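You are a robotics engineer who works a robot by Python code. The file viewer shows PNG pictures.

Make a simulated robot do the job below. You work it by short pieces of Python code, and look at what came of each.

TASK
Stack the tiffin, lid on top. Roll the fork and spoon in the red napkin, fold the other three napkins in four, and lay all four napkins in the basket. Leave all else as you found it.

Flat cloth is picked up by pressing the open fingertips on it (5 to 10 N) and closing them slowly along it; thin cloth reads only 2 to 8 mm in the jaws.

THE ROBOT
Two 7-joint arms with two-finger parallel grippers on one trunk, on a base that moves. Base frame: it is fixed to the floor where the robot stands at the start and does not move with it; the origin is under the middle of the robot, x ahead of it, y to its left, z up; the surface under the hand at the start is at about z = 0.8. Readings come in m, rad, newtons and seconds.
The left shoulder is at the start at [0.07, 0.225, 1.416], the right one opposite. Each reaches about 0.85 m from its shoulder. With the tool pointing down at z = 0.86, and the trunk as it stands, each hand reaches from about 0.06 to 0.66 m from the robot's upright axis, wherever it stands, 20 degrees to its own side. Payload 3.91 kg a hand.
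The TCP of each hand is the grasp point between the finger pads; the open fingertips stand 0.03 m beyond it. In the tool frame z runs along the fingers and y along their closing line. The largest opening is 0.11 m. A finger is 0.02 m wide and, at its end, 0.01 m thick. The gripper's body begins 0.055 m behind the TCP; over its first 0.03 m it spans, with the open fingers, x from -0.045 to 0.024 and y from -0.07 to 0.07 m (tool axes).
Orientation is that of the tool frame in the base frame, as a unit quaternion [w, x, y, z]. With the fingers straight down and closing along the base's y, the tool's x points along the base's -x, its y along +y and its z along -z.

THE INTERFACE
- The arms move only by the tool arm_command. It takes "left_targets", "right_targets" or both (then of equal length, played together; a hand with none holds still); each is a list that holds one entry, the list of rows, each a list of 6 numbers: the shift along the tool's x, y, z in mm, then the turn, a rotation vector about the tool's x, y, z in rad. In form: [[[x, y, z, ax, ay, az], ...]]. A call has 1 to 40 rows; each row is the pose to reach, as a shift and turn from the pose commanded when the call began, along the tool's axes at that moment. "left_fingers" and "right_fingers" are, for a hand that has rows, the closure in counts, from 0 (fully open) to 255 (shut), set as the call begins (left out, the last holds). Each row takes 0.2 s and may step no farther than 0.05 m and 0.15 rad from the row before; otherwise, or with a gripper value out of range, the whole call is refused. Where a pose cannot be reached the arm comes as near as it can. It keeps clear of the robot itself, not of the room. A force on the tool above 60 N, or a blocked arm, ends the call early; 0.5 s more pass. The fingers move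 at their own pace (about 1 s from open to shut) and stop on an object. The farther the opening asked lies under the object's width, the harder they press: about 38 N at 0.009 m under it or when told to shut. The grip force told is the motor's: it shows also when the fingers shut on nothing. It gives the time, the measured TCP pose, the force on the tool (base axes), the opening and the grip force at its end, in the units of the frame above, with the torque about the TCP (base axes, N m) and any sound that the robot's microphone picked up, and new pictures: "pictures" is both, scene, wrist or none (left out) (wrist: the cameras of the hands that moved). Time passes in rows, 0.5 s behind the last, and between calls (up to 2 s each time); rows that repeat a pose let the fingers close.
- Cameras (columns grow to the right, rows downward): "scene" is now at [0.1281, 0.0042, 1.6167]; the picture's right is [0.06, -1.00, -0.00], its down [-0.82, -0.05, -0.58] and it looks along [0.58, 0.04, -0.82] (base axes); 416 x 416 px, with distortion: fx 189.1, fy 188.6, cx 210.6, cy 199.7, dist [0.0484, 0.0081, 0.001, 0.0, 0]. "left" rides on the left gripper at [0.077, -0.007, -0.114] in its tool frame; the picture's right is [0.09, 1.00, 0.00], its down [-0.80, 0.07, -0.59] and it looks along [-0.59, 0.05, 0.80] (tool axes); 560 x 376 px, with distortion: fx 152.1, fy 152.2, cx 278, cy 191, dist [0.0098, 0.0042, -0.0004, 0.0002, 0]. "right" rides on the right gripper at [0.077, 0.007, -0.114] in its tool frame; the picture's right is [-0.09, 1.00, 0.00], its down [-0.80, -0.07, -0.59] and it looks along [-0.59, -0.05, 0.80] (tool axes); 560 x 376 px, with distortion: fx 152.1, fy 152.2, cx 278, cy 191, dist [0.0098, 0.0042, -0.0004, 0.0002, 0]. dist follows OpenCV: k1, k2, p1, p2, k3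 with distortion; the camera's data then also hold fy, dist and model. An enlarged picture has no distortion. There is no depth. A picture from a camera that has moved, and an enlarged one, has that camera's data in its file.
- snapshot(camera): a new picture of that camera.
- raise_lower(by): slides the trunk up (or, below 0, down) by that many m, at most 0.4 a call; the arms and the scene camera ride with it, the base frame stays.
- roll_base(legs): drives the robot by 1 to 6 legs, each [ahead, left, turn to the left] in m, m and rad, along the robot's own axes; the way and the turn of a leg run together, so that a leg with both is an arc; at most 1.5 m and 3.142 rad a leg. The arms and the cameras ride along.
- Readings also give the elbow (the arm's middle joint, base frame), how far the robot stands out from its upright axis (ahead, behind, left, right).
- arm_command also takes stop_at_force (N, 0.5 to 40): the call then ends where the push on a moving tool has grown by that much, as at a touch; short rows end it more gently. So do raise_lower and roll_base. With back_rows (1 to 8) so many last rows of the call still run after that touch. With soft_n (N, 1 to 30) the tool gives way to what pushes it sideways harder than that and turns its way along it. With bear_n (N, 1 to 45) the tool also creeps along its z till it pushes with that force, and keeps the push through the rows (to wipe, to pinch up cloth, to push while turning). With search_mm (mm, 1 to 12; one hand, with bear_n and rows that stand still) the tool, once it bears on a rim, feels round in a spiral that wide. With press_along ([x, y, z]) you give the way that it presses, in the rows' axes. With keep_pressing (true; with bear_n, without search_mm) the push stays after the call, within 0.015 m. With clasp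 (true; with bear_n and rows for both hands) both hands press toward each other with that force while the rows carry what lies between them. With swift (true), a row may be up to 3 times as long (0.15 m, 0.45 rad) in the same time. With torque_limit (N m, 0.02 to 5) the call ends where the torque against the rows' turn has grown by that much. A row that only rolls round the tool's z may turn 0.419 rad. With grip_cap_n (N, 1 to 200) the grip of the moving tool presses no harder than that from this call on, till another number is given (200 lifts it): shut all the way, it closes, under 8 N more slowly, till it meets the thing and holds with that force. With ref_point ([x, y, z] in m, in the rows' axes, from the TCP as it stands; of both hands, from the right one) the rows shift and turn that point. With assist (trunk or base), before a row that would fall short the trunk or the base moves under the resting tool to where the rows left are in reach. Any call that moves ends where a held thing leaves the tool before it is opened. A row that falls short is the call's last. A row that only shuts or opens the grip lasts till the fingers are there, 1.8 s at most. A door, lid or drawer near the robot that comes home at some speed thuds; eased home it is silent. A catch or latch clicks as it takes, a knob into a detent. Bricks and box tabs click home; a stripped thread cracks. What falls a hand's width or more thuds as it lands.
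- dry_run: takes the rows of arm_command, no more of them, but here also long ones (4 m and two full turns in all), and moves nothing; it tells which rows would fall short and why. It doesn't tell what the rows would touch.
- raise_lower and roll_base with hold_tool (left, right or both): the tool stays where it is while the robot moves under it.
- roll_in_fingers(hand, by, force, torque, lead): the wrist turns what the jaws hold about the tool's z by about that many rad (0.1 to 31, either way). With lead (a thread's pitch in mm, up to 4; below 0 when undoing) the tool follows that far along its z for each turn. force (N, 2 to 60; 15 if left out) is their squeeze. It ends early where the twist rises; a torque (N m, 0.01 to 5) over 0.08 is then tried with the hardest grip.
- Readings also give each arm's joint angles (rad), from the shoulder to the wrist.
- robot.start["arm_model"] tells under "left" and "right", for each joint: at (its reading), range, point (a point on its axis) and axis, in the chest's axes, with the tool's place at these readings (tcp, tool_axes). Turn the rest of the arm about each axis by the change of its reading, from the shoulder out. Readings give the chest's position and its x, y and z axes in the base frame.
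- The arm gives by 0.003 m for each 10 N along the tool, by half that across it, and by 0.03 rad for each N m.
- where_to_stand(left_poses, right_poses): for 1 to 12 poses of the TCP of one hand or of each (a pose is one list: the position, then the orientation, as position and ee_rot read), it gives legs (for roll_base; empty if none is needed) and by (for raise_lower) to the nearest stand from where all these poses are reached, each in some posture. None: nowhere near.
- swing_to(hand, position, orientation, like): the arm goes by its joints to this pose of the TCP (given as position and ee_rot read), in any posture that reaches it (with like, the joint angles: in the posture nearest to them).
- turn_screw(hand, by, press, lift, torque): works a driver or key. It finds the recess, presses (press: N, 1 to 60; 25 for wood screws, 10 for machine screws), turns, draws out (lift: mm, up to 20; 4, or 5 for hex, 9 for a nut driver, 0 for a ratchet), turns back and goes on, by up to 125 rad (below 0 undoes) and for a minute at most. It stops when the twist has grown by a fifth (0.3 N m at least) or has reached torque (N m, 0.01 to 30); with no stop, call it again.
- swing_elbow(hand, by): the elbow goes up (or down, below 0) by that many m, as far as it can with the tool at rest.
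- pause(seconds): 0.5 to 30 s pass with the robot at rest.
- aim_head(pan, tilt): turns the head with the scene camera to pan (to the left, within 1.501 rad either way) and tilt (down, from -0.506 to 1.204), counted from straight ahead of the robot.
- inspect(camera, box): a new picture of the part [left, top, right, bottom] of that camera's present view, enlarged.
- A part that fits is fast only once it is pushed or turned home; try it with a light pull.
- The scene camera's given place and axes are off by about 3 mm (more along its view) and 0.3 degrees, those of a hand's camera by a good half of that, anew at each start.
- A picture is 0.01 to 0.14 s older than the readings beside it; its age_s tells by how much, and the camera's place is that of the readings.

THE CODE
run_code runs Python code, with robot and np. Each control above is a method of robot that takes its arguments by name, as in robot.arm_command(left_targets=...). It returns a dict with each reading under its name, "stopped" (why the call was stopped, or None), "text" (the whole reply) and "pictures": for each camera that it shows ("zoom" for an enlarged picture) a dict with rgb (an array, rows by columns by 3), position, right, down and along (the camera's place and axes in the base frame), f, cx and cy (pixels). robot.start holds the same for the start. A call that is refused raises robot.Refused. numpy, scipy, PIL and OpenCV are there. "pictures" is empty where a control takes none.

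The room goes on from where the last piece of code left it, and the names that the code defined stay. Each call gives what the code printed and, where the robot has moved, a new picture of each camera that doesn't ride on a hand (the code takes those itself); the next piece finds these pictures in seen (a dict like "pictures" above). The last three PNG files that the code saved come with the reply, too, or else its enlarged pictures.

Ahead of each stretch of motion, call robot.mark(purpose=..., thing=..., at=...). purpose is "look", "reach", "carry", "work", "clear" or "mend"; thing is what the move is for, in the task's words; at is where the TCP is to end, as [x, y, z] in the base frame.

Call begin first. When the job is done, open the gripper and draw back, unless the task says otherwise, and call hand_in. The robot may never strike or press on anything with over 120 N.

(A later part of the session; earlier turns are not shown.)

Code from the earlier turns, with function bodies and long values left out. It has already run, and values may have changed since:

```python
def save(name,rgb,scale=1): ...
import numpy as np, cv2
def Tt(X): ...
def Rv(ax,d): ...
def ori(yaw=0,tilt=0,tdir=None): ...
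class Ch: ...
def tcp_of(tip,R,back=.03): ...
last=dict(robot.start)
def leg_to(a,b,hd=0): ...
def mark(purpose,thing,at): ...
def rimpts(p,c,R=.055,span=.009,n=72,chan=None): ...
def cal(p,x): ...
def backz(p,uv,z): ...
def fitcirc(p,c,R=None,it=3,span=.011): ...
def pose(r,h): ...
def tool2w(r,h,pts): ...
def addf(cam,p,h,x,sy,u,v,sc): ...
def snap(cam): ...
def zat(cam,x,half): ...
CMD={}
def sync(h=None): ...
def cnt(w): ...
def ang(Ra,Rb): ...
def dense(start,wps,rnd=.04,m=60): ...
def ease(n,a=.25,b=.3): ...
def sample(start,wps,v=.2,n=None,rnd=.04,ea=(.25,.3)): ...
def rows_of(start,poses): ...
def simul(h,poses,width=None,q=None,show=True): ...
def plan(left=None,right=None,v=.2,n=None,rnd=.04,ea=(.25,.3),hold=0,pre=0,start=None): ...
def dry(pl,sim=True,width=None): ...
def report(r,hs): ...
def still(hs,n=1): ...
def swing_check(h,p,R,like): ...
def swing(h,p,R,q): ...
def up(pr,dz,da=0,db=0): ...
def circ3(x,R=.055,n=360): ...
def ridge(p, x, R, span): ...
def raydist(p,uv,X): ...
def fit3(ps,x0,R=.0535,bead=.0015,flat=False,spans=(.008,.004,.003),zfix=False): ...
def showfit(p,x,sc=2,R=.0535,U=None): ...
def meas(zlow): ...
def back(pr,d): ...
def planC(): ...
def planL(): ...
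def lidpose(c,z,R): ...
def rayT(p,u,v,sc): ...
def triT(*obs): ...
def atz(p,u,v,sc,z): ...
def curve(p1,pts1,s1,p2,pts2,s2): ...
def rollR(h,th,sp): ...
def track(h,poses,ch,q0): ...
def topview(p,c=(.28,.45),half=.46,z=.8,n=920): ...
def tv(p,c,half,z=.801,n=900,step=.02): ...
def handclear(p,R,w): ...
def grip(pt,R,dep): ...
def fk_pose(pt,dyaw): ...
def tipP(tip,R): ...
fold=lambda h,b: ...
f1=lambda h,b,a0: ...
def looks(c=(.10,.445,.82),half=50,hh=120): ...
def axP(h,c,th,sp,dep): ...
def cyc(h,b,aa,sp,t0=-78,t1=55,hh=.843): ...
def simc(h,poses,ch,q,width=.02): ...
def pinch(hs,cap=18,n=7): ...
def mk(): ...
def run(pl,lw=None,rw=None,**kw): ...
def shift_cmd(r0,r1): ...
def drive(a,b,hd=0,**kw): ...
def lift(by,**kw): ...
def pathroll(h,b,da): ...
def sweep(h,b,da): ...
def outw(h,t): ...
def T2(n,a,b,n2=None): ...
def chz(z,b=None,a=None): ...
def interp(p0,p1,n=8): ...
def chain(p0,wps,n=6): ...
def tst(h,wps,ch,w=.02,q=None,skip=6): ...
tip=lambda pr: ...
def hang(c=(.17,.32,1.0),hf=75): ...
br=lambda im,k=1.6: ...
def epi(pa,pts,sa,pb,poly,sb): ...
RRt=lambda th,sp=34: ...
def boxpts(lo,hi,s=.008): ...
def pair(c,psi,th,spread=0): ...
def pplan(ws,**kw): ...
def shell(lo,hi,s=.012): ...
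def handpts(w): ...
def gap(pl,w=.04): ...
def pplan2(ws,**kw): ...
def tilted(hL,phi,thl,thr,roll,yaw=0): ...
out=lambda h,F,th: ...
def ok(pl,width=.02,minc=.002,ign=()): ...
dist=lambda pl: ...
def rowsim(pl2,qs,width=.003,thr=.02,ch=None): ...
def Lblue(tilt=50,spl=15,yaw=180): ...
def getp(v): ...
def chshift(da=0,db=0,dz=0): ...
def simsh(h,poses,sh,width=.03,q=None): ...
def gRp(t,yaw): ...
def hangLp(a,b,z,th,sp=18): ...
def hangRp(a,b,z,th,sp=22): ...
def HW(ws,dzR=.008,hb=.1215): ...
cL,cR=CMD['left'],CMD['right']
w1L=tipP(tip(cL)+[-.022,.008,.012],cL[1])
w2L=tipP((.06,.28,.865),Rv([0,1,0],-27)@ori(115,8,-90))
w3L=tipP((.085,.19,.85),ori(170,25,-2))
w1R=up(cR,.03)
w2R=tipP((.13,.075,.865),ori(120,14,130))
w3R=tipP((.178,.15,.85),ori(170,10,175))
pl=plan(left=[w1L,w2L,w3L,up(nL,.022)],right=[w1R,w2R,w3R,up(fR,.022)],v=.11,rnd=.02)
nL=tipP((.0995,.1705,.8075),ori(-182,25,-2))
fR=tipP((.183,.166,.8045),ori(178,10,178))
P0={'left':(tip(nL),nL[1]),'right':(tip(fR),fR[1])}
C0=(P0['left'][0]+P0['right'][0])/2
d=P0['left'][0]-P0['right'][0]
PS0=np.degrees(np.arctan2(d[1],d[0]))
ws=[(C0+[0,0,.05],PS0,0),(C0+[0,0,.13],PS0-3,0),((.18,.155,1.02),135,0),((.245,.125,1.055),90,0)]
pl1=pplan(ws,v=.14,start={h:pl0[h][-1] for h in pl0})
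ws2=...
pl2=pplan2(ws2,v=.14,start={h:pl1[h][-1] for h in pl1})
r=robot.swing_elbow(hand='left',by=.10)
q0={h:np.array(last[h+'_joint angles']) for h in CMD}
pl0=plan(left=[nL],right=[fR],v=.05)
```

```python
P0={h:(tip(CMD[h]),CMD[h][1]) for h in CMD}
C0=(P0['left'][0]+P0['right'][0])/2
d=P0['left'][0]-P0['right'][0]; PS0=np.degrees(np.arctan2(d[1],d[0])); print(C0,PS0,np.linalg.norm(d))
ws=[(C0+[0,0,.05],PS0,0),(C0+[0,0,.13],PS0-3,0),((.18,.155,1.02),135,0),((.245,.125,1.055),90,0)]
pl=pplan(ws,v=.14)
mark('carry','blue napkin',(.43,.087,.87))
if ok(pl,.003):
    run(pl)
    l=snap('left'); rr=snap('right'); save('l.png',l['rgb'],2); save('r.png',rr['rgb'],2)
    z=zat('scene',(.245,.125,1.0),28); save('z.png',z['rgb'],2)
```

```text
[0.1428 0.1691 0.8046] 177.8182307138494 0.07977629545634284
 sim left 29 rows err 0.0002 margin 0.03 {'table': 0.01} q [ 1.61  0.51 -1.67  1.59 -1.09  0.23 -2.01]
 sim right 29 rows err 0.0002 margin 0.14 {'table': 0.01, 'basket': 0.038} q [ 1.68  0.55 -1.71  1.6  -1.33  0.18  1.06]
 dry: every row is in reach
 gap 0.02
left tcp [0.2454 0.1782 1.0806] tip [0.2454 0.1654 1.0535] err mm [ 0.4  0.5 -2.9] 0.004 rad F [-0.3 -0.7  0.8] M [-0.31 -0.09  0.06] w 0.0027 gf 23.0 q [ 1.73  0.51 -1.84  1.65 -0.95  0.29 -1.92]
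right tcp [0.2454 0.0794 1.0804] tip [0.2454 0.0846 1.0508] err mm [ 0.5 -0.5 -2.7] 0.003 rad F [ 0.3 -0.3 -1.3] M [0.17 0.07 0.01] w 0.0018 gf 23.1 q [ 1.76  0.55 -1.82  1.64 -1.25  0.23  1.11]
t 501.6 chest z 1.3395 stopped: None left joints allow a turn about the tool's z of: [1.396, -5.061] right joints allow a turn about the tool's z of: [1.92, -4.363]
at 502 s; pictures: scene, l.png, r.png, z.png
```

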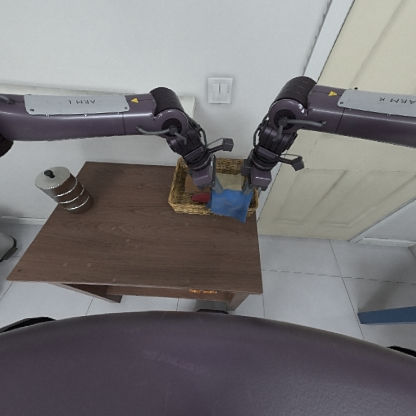

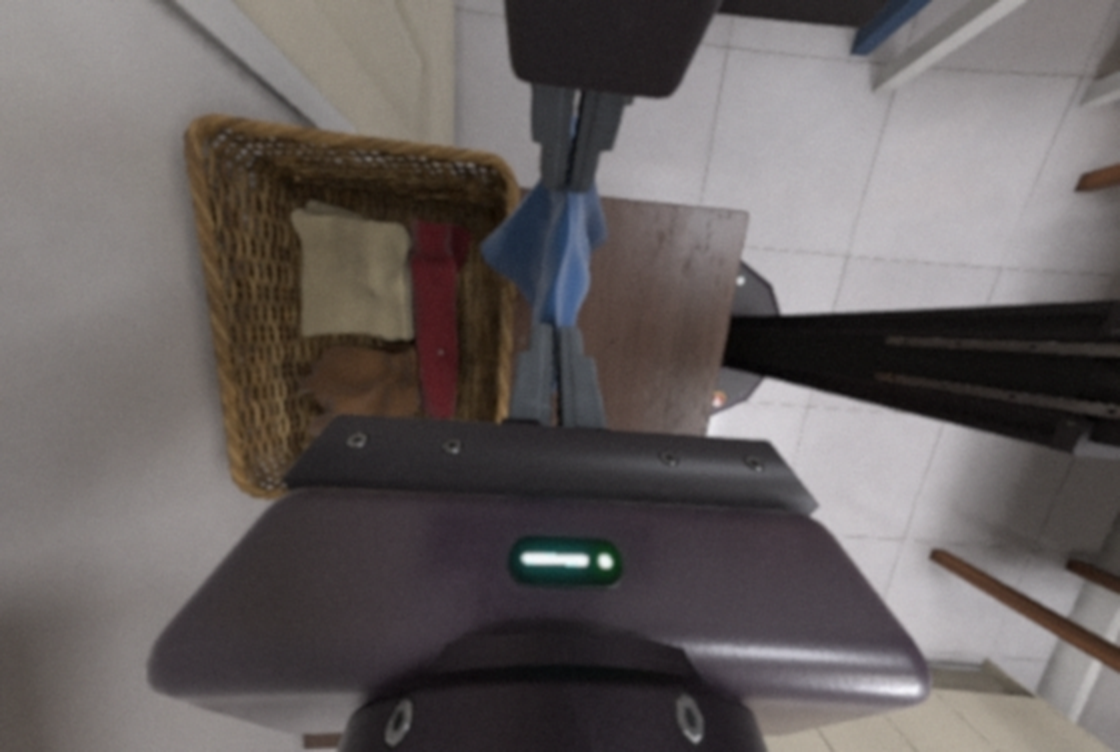

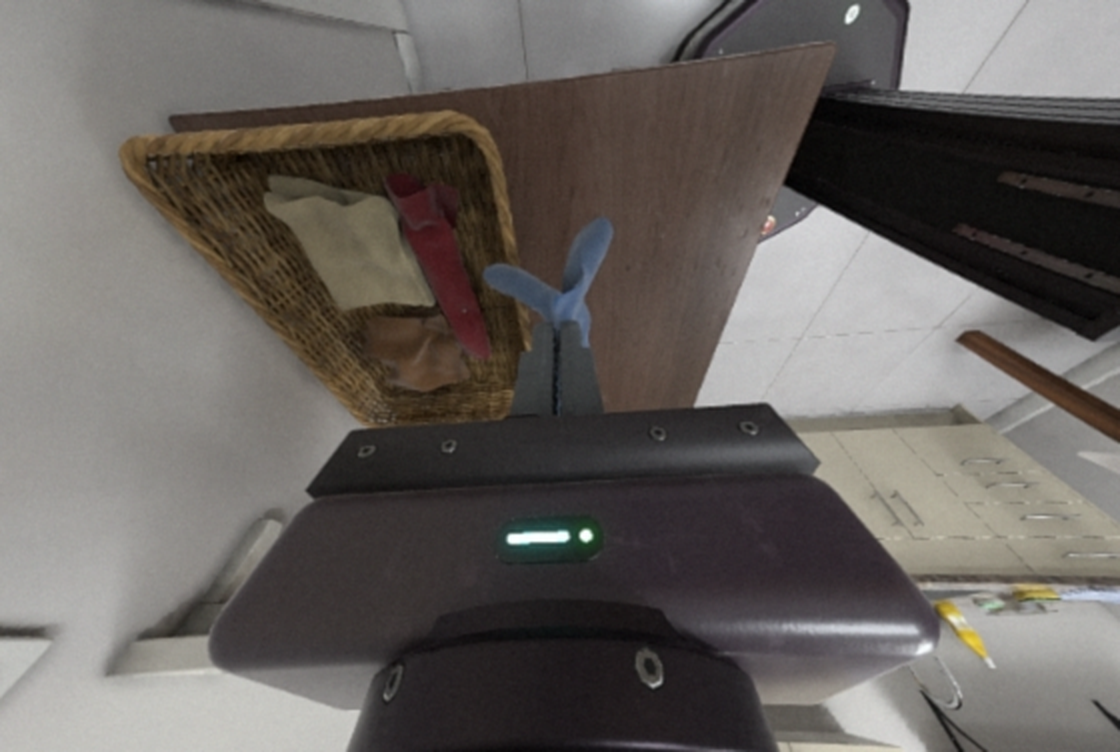

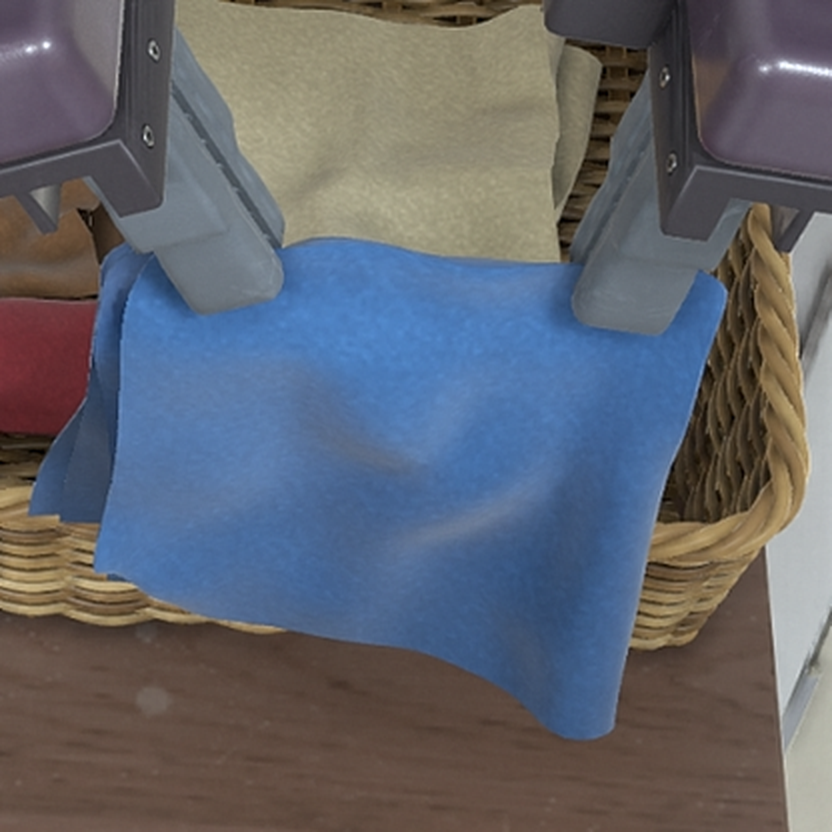

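```python
def pairR(c,psi,thL,thR,roll):
    o={}
    for h,th in (('left',thL),('right',thR)):
        p=pair(c,psi,th)[h]; M=Rv([1,0,0],roll); o[h]=tipP(np.array(c)+M@(tip(p)-np.array(c)),p[1])
    return o
def pplanR(ws,**kw):
    ps=[pairR(*w) for w in ws]; return plan(left=[p['left'] for p in ps],right=[p['right'] for p in ps],**kw)
ws2=[((.33,.122,1.047),90,-30,-30,-2),((.42,.121,1.008),90,-52,-55,-4),((.50,.120,.985),90,-60,-63,-5),((.553,.120,.968),90,-63,-66,-5)]
pl=pplanR(ws2,v=.13); print(len(pl['left']), tip(pl['left'][-1]), tip(pl['right'][-1]))
if ok(pl,.003,.006):
    r=run(pl)
    l=snap('left'); rr=snap('right'); save('l.png',l['rgb'],2); save('r.png',rr['rgb'],2)
    z=zat('scene',(.53,.125,.89),28); save('z.png',z['rgb'],2)
```

```text
23 [0.5517 0.1598 0.9652] [0.5543 0.0802 0.9709]
 sim left 23 rows err 0.0002 margin 0.40 {'shelf': 0.035, 'wall': 0.04} q [ 1.24  0.02 -2.12  0.51  0.13 -0.04 -2.6 ]
 sim right 23 rows err 0.0002 margin 0.23 {'wall': 0.04} q [ 1.34  0.22 -2.17  0.81  0.07 -0.38  0.55]
 dry: every row is in reach
 gap 0.027
left tcp [0.5279 0.1736 0.9754] tip [0.5521 0.1608 0.9631] err mm [ 0.4  1.1 -2. ] 0.004 rad F [-1.2 -3.5  0.3] M [-0.05 -0.1   0.31] w 0.0027 gf 23.0 q [ 1.26  0.05 -2.14  0.57  0.14 -0.07 -2.58]
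right tcp [0.5274 0.0742 0.9807] tip [0.5543 0.0793 0.9687] err mm [ 0.1 -0.8 -2.2] 0.003 rad F [2.8 2.7 2.4] M [ 0.12  0.68 -0.27] w 0.0018 gf 23.1 q [ 1.35  0.23 -2.17  0.85  0.07 -0.4   0.54]
t 507.6 chest z 1.3402 stopped: None left joints allow a turn about the tool's z of: [0.698, -5.061] right joints allow a turn about the tool's z of: [4.712, -3.84]
at 508 s; pictures: scene, l.png, r.png, z.png
```

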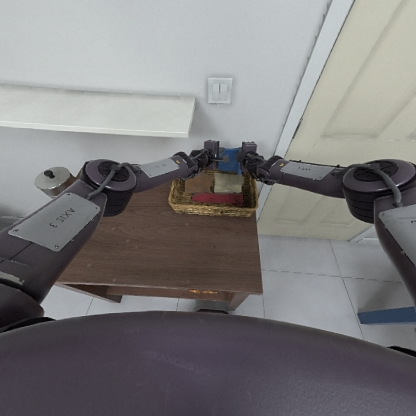

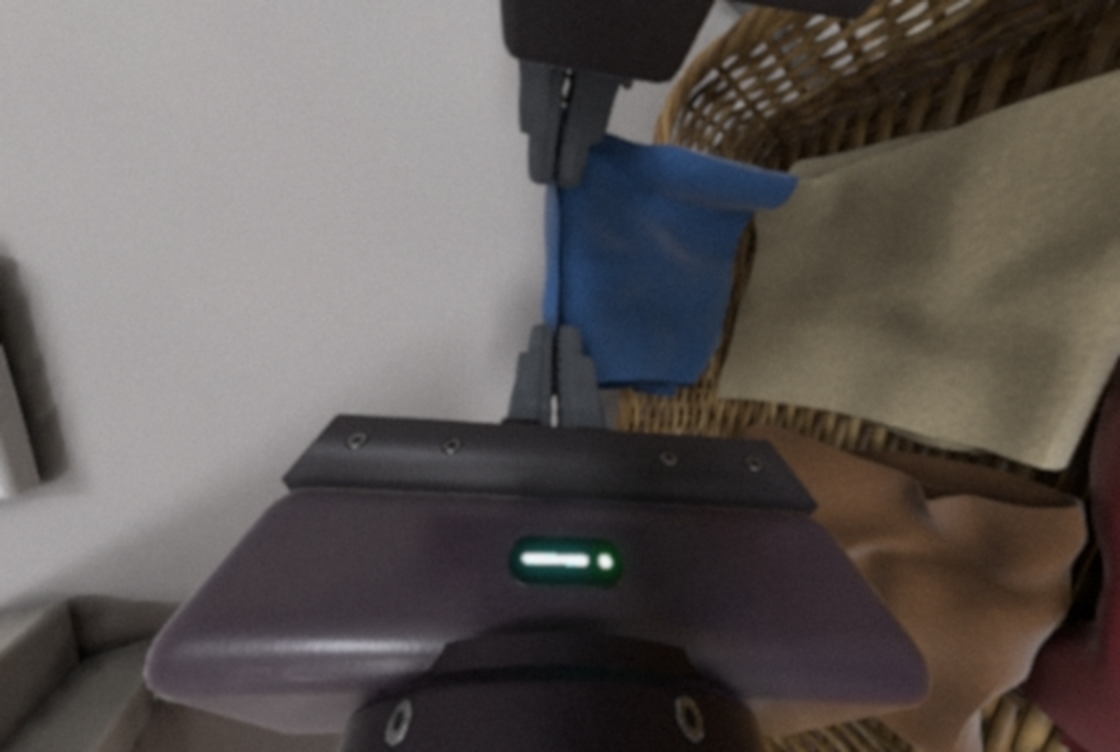

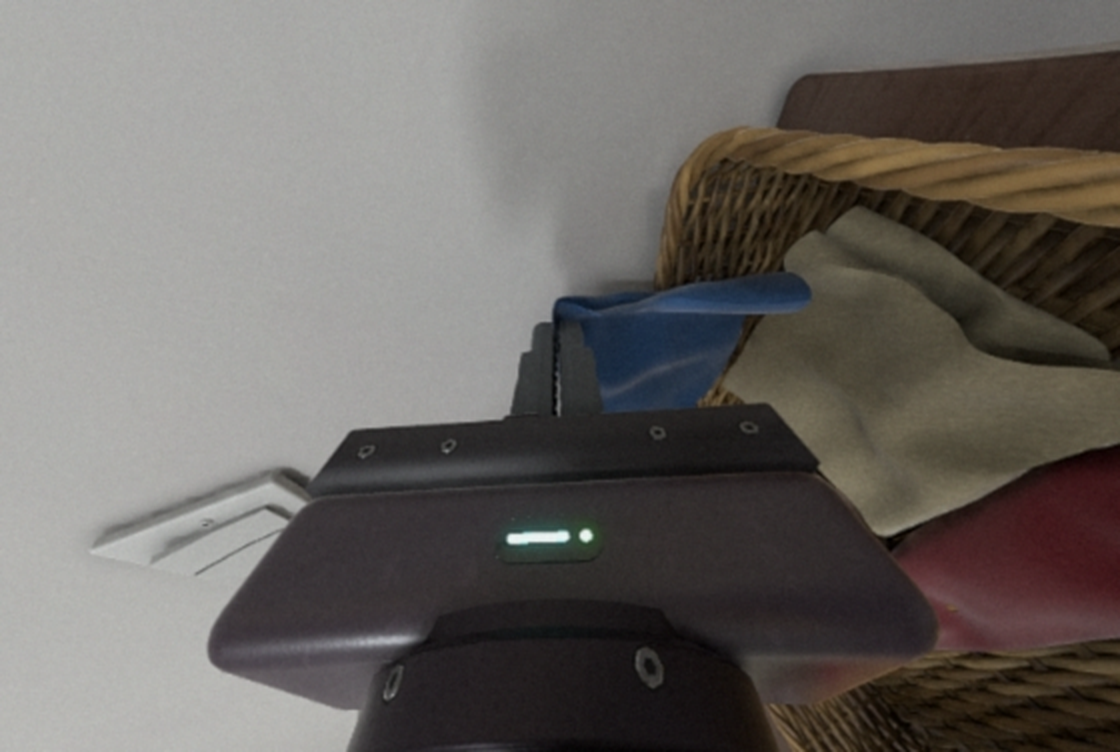

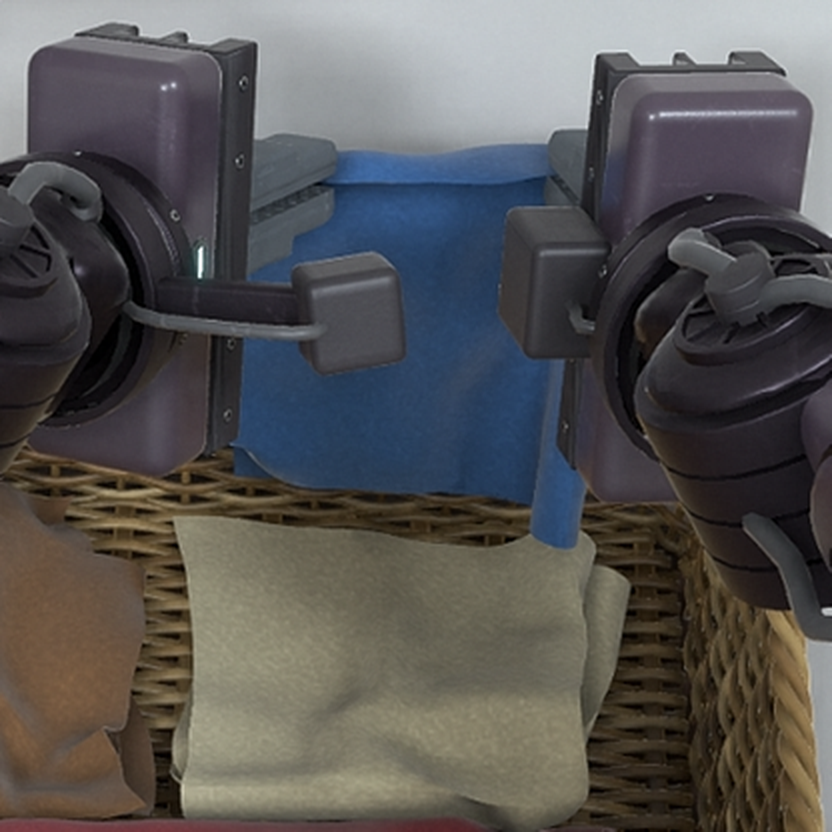

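```python
print('flange',triT((l,790,192,2),(rr,808,292,2),(z,556,547,2)))
print('root',triT((l,752,212,2),(rr,745,315,2),(z,533,502,2)))
print('L corner',triT((l,695,383,2),(z,245,447,2)), triT((l,672,393,2),(z,236,473,2)))
print('beige far R',triT((l,800,180,2),(rr,790,255,2),(z,580,535,2)))
print('beige far L',triT((l,718,395,2),(rr,724,385,2),(z,174,517,2)))
zr=zat('right',(.53,.08,.88),70); save('r.png',br(zr['rgb'],1.8),1.8)
zl=zat('left',(.53,.11,.88),80); save('l.png',br(zl['rgb'],1.8),1.8)
```

```text
flange (array([0.5126, 0.0714, 0.8432]), [0.0003, 0.001, 0.0009])
root (array([0.5212, 0.083 , 0.8619]), [0.0012, 0.0049, 0.0044])
L corner (array([0.5239, 0.1783, 0.8761]), [0.0036, 0.0036]) (array([0.5334, 0.1847, 0.8679]), [0.0136, 0.0136])
beige far R (array([0.524 , 0.0613, 0.8356]), [0.01, 0.008, 0.0024])
beige far L (array([0.5527, 0.1989, 0.8067]), [0.0006, 0.0011, 0.0007])
at 508 s; pictures: r.png, l.png
```

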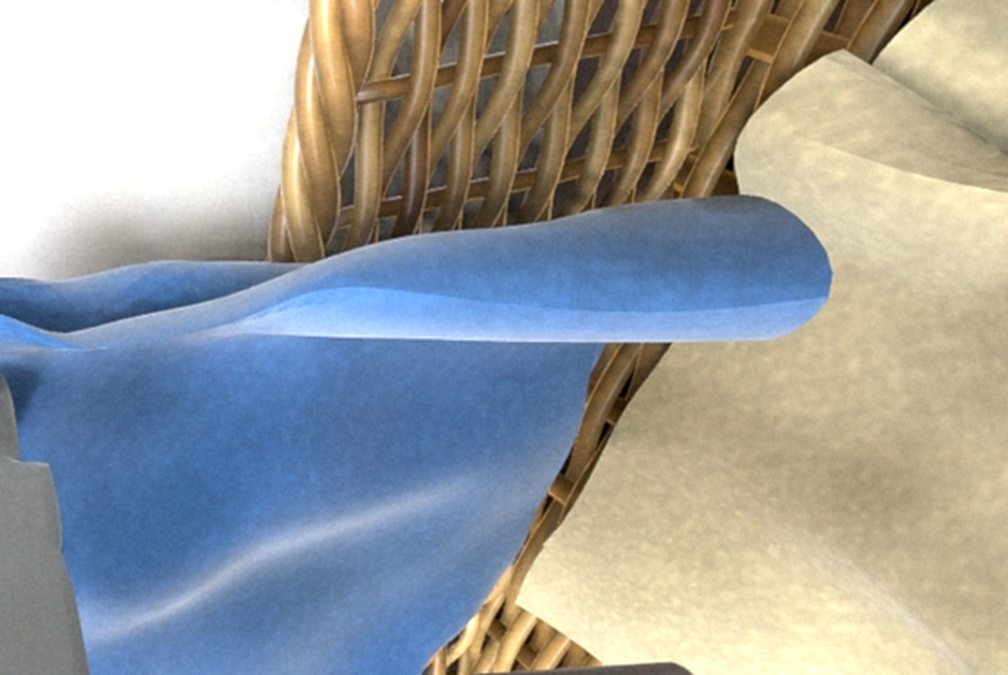

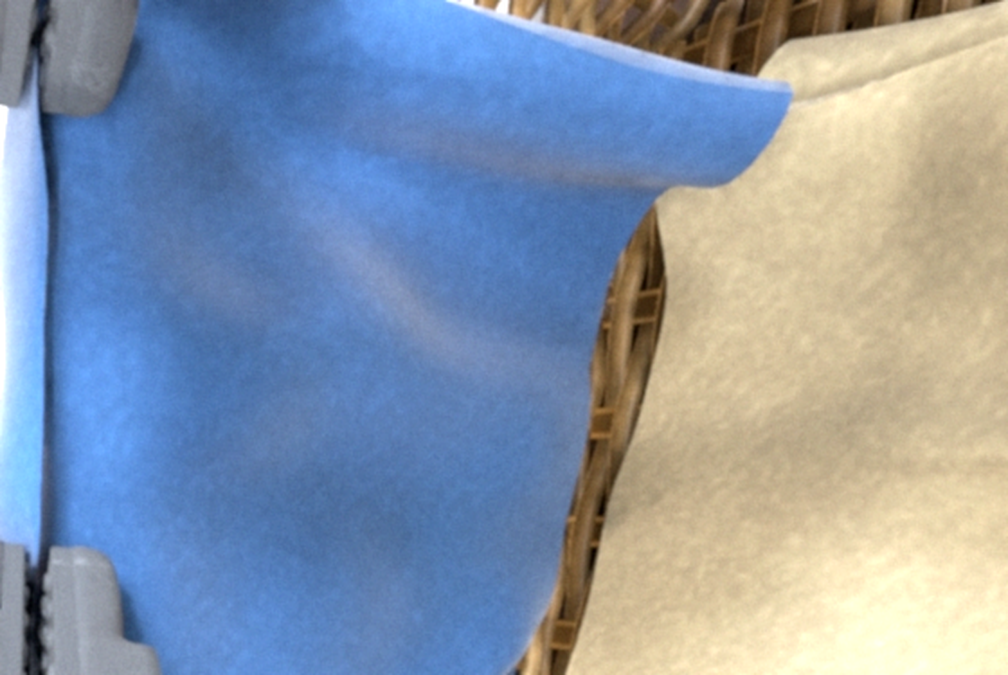

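```python
ws2=[((.553,.108,.960),90,-62,-65,-5),((.548,.120,.947),90,-60,-63,-4),((.532,.138,.935),90,-57,-60,-3),((.505,.138,.917),90,-51,-53,-2)]
pl=pplanR(ws2,v=.05,rnd=.008); print(len(pl['left']))
if ok(pl,.003,.006):
    r=run(pl)
    l=snap('left'); rr=snap('right'); save('l.png',br(l['rgb'],1.4),2); save('r.png',br(zat('right',(.51,.08,.86),90)['rgb'],1.8),1.8)
    z=zat('scene',(.51,.125,.87),28); save('z.png',z['rgb'],2)
```

```text
13
 sim left 13 rows err 0.0002 margin 0.37 {'shelf': 0.039, 'wall': 0.04, 'basket': 0.039} q [ 1.29  0.15 -2.13  0.75  0.   -0.05 -2.52]
 sim right 13 rows err 0.0002 margin 0.39 {'wall': 0.04, 'basket': 0.042} q [ 1.33  0.23 -2.11  0.91 -0.15 -0.35  0.61]
 dry: every row is in reach
 gap 0.026
left tcp [0.4823 0.1914 0.9332] tip [0.5034 0.1786 0.9162] err mm [-0.5  0.8 -0.3] 0.002 rad F [-0.8 -0.5 -1.8] M [-0.13 -0.28  0.19] w 0.0027 gf 23.3 q [ 1.3   0.18 -2.13  0.8   0.   -0.07 -2.52]
right tcp [0.4816 0.0915 0.9336] tip [0.5052 0.0967 0.9158] err mm [-0.9 -1.4 -1.7] 0.006 rad F [2.8 2.4 1.2] M [-0.06  0.51 -0.19] w 0.0018 gf 23.1 q [ 1.31  0.26 -2.05  0.95 -0.15 -0.38  0.54]
t 511.5 chest z 1.3399 stopped: None left joints allow a turn about the tool's z of: [0.873, -5.061] right joints allow a turn about the tool's z of: [4.538, -4.014]
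at 512 s; pictures: scene, l.png, r.png, z.png
```

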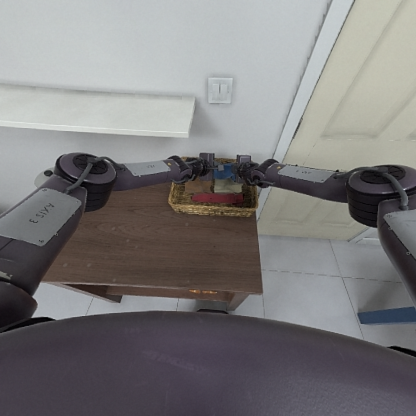

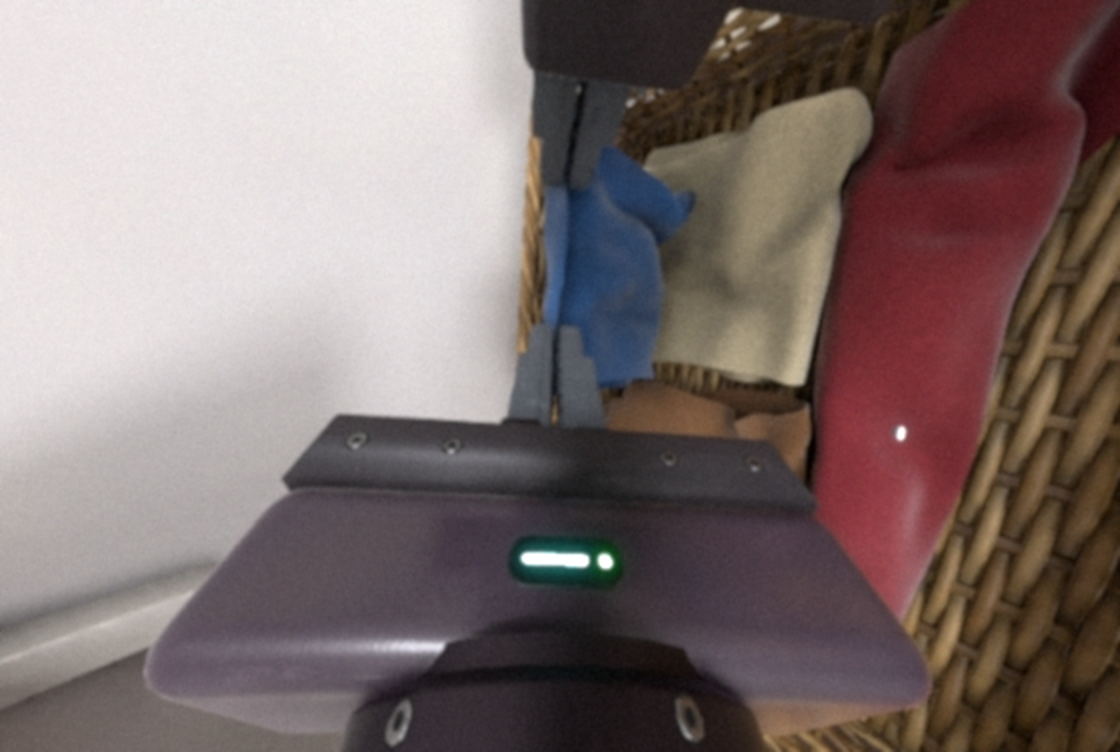

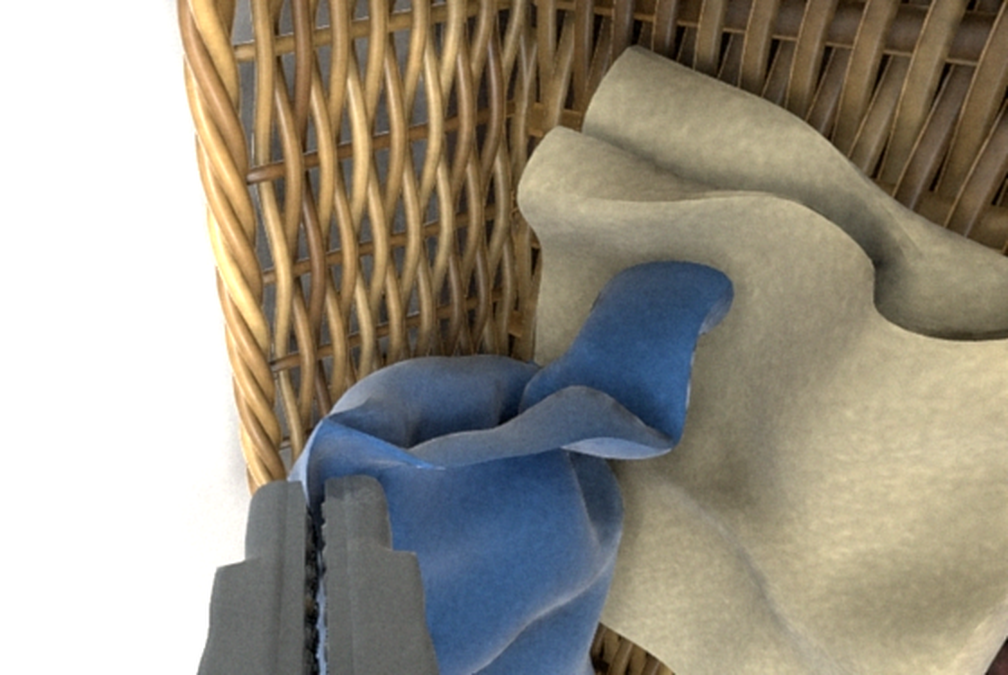

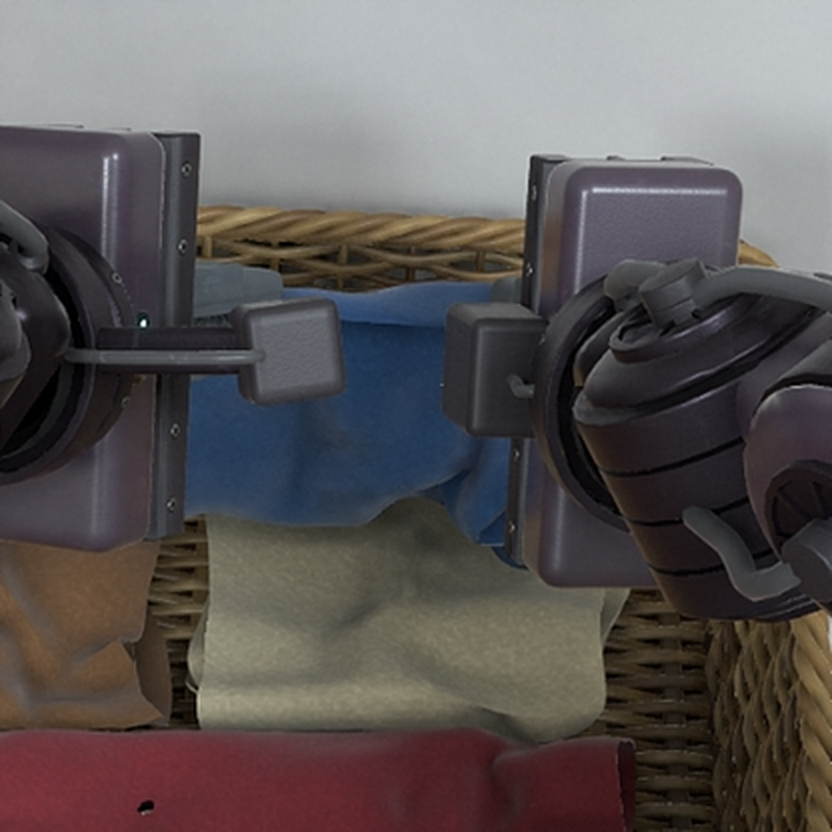

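```python
zr=zat('right',(.51,.08,.86),90)
print('tip',triT((l,693,196,2),(zr,728,285,1.8),(z,515,568,2)))
print('kink',triT((l,662,243,2),(zr,668,450,1.8),(z,475,545,2)))
print('L',triT((l,652,378,2),(z,190,515,2)))
zl=zat('left',(.52,.13,.85),60); save('l.png',br(zl['rgb'],1.8),1.8)
zr=zat('right',(.52,.10,.85),55); save('r.png',br(zr['rgb'],1.8),1.8)
```

```text
tip (array([0.4938, 0.0826, 0.8099]), [0.0031, 0.0015, 0.0041])
kink (array([0.4906, 0.1085, 0.8302]), [0.0098, 0.0047, 0.008])
L (array([0.488 , 0.1985, 0.8367]), [0.0028, 0.0028])
at 512 s; pictures: l.png, r.png
```

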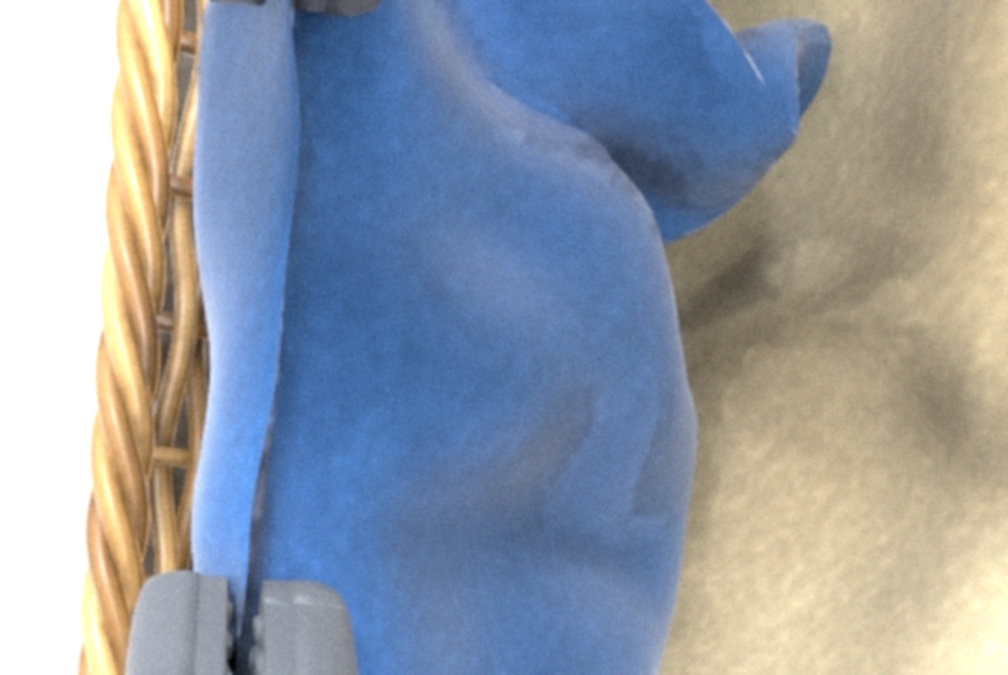

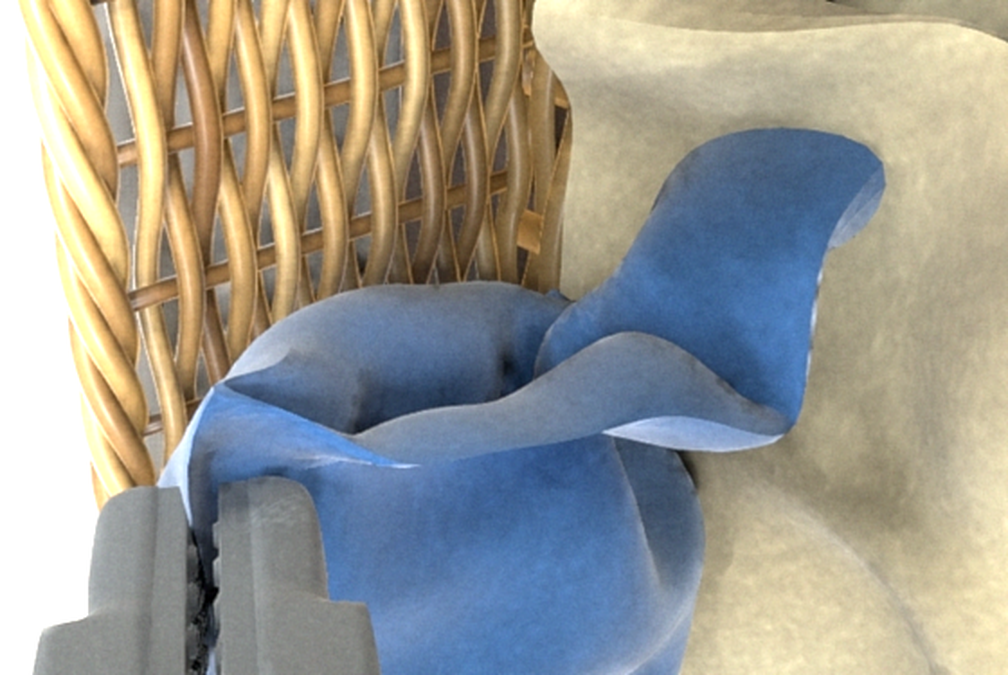

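```python
mark('mend','blue napkin',(.54,.07,.98))
ws2=[((.515,.130,.950),90,-55,-58,0),((.538,.118,.968),90,-62,-66,2),((.562,.112,.966),90,-66,-72,3)]
pl=pplanR(ws2,v=.07,rnd=.012); print(len(pl['left']))
if ok(pl,.003,.006):
    r=run(pl)
    l=snap('left'); rr=snap('right'); save('l.png',br(l['rgb'],1.4),2); save('r.png',br(rr['rgb'],1.4),2)
    z=zat('scene',(.52,.125,.87),28); save('z.png',z['rgb'],2)
```

```text
11
 sim left 11 rows err 0.0002 margin 0.30 {'shelf': 0.035, 'wall': 0.032, 'basket': 0.052} q [ 1.18 -0.07 -2.14  0.34  0.18 -0.   -2.59]
 sim right 11 rows err 0.0002 margin 0.41 {'wall': 0.032, 'basket': 0.043} q [ 1.23  0.18 -2.15  0.67  0.23 -0.37  0.46]
 dry: every row is in reach
 gap 0.028
left tcp [0.5356 0.1649 0.9788] tip [0.5604 0.1522 0.9678] err mm [-0.3  0.4 -0.8] 0.003 rad F [-1.7 -0.6 -0.1] M [-0.08 -0.02  0.01] w 0.0027 gf 23.4 q [ 1.22 -0.01 -2.15  0.45  0.18 -0.06 -2.6 ]
right tcp [0.5357 0.066  0.9719] tip [0.5638 0.0711 0.9627] err mm [ 0.5 -1.  -0.7] 0.005 rad F [3.4 1.8 3.3] M [-0.07  0.93 -0.34] w 0.0018 gf 22.9 q [ 1.25  0.2  -2.15  0.72  0.23 -0.4   0.45]
t 514.7 chest z 1.3391 stopped: None left joints allow a turn about the tool's z of: [0.698, -5.236] right joints allow a turn about the tool's z of: [4.887, -3.84]
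at 515 s; pictures: scene, l.png, r.png, z.png
```

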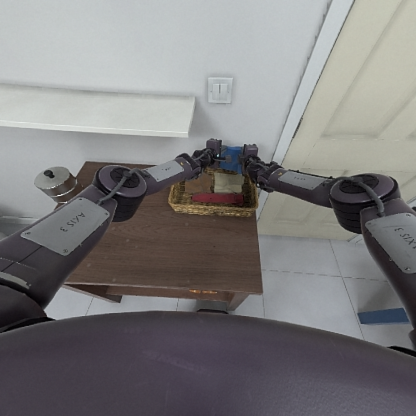

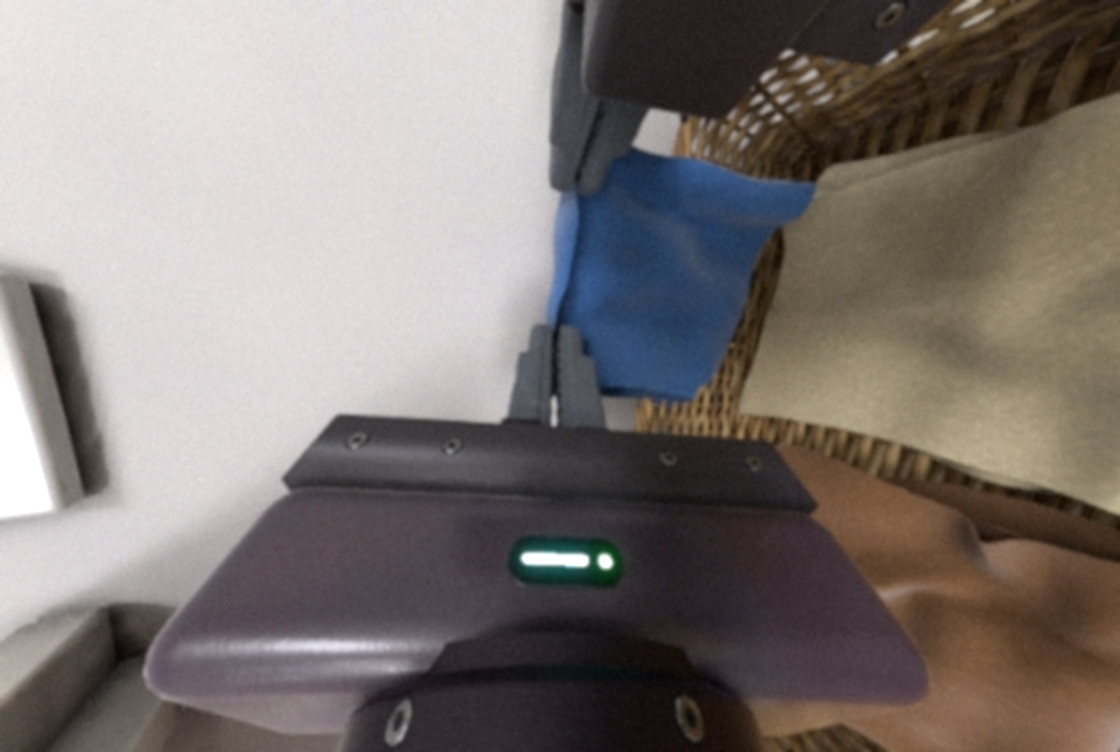

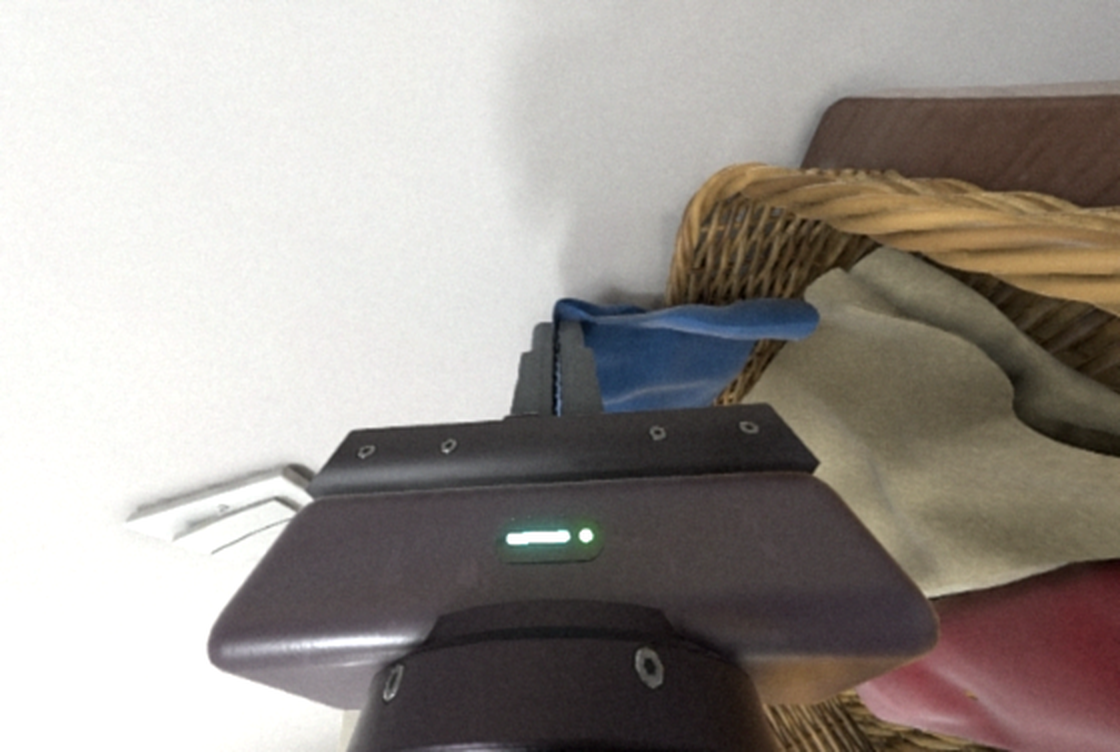

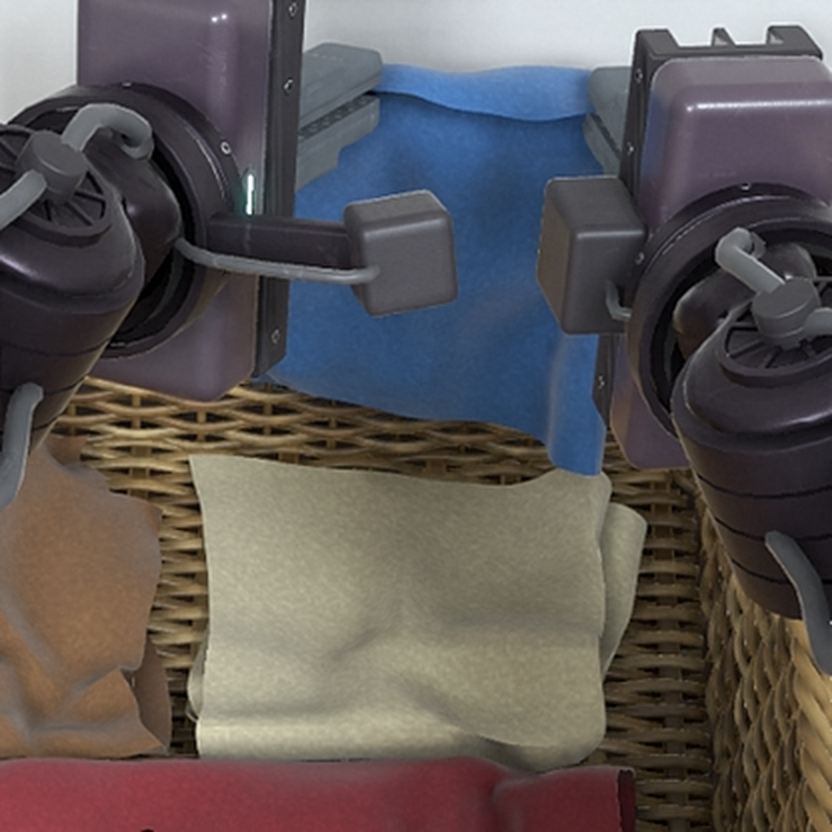

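```python
print('flange',triT((l,812,195,2),(rr,817,320,2),(z,580,474,2)))
print('beige corner',triT((l,822,170,2),(rr,838,268,2),(z,607,478,2)))
print('Lcorner',triT((l,697,397,2),(z,268,376,2)))
zr=zat('right',(.54,.07,.84),45); save('r.png',br(zr['rgb'],1.8),1.8)
zl=zat('left',(.54,.07,.84),35); save('l.png',br(zl['rgb'],1.8),1.8)
```

```text
flange (array([0.5187, 0.0676, 0.8428]), [0.0005, 0.0005, 0.001])
beige corner (array([0.5287, 0.0521, 0.8286]), [0.0051, 0.0034, 0.0057])
Lcorner (array([0.5323, 0.1771, 0.8765]), [0.0067, 0.0067])
at 515 s; pictures: r.png, l.png
```

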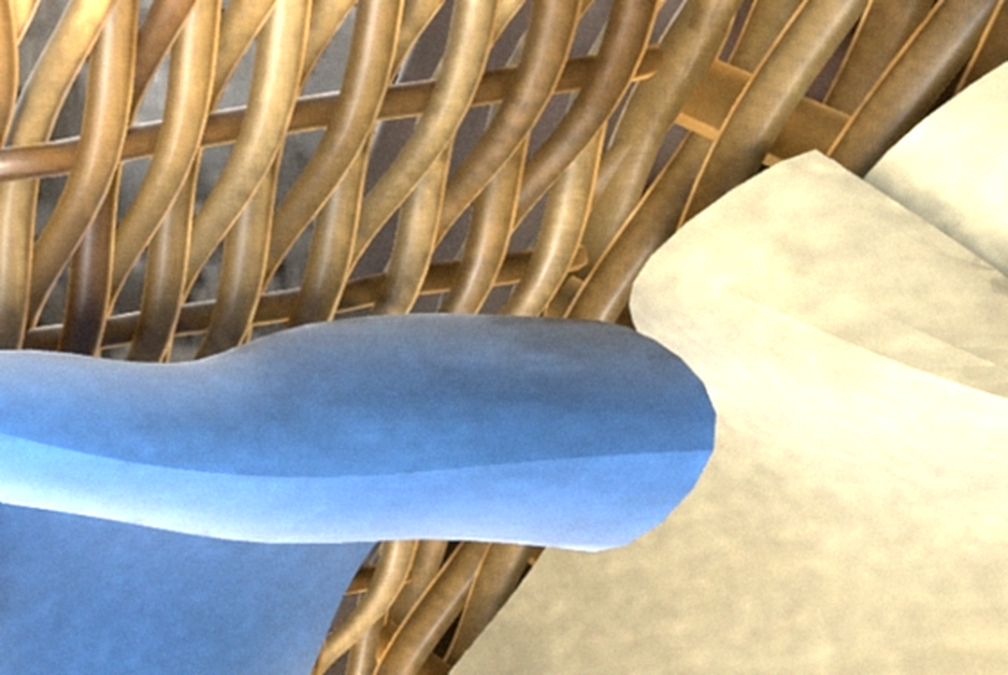

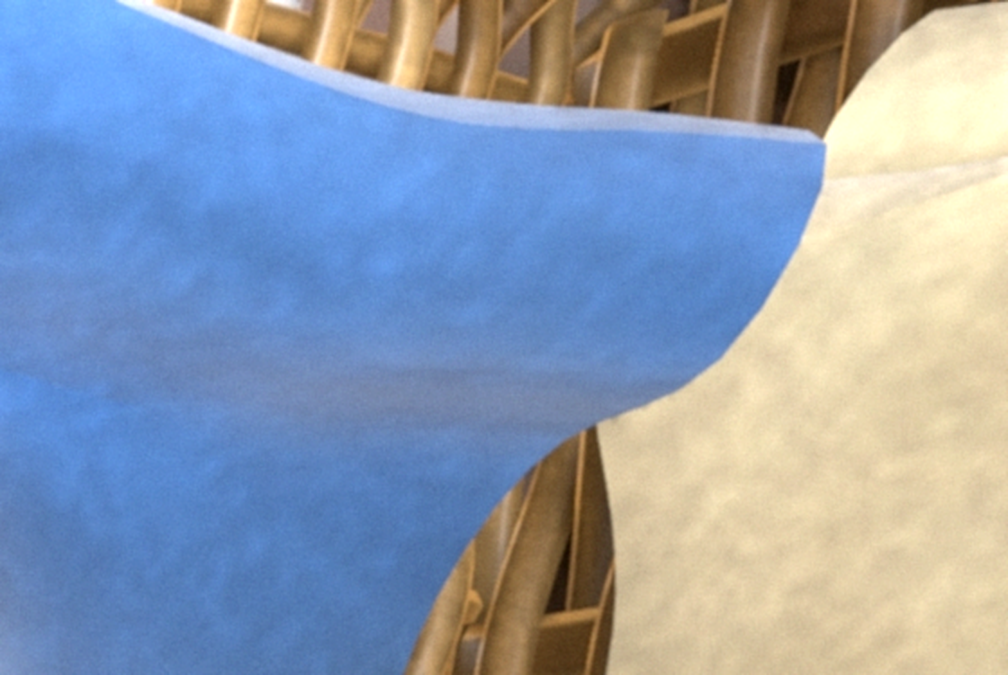

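```python
mark('carry','blue napkin',(.39,.085,.88))
ws2=[((.563,.105,.937),90,-64,-69,6),((.52,.124,.941),90,-54,-57,7),((.468,.128,.927),90,-42,-44,6)]
pl=pplanR(ws2,v=.05,rnd=.006); print(len(pl['left']))
if ok(pl,.003,.006):
    r=run(pl)
    l=snap('left'); rr=snap('right'); save('l.png',br(l['rgb'],1.4),2); zr=zat('right',(.51,.08,.86),80); save('r.png',br(zr['rgb'],1.8),1.8)
    z=zat('scene',(.51,.125,.87),28); save('z.png',z['rgb'],2)
```

```text
23
 sim left 23 rows err 0.0581 margin 0.03 {'shelf': 0.023, 'wall': 0.031, 'basket': 0.03} q [ 1.16 -0.19 -2.54  0.06  0.01  0.49 -2.04]
 sim right 23 rows err 0.0002 margin 0.41 {'wall': 0.031, 'basket': 0.019} q [ 1.38  0.35 -2.01  1.1  -0.36 -0.34  0.63]
 dry: left hand would fall short: row 5 (row 5: joint 7 at its end (1 is at the shoulder); short by 0.008 m and 0.017 rad; another posture of the arm reaches the last pose; with assist the robot looks for a place from which the rows are in reach)
 gap 0.028
at 515 s; pictures: scene
```

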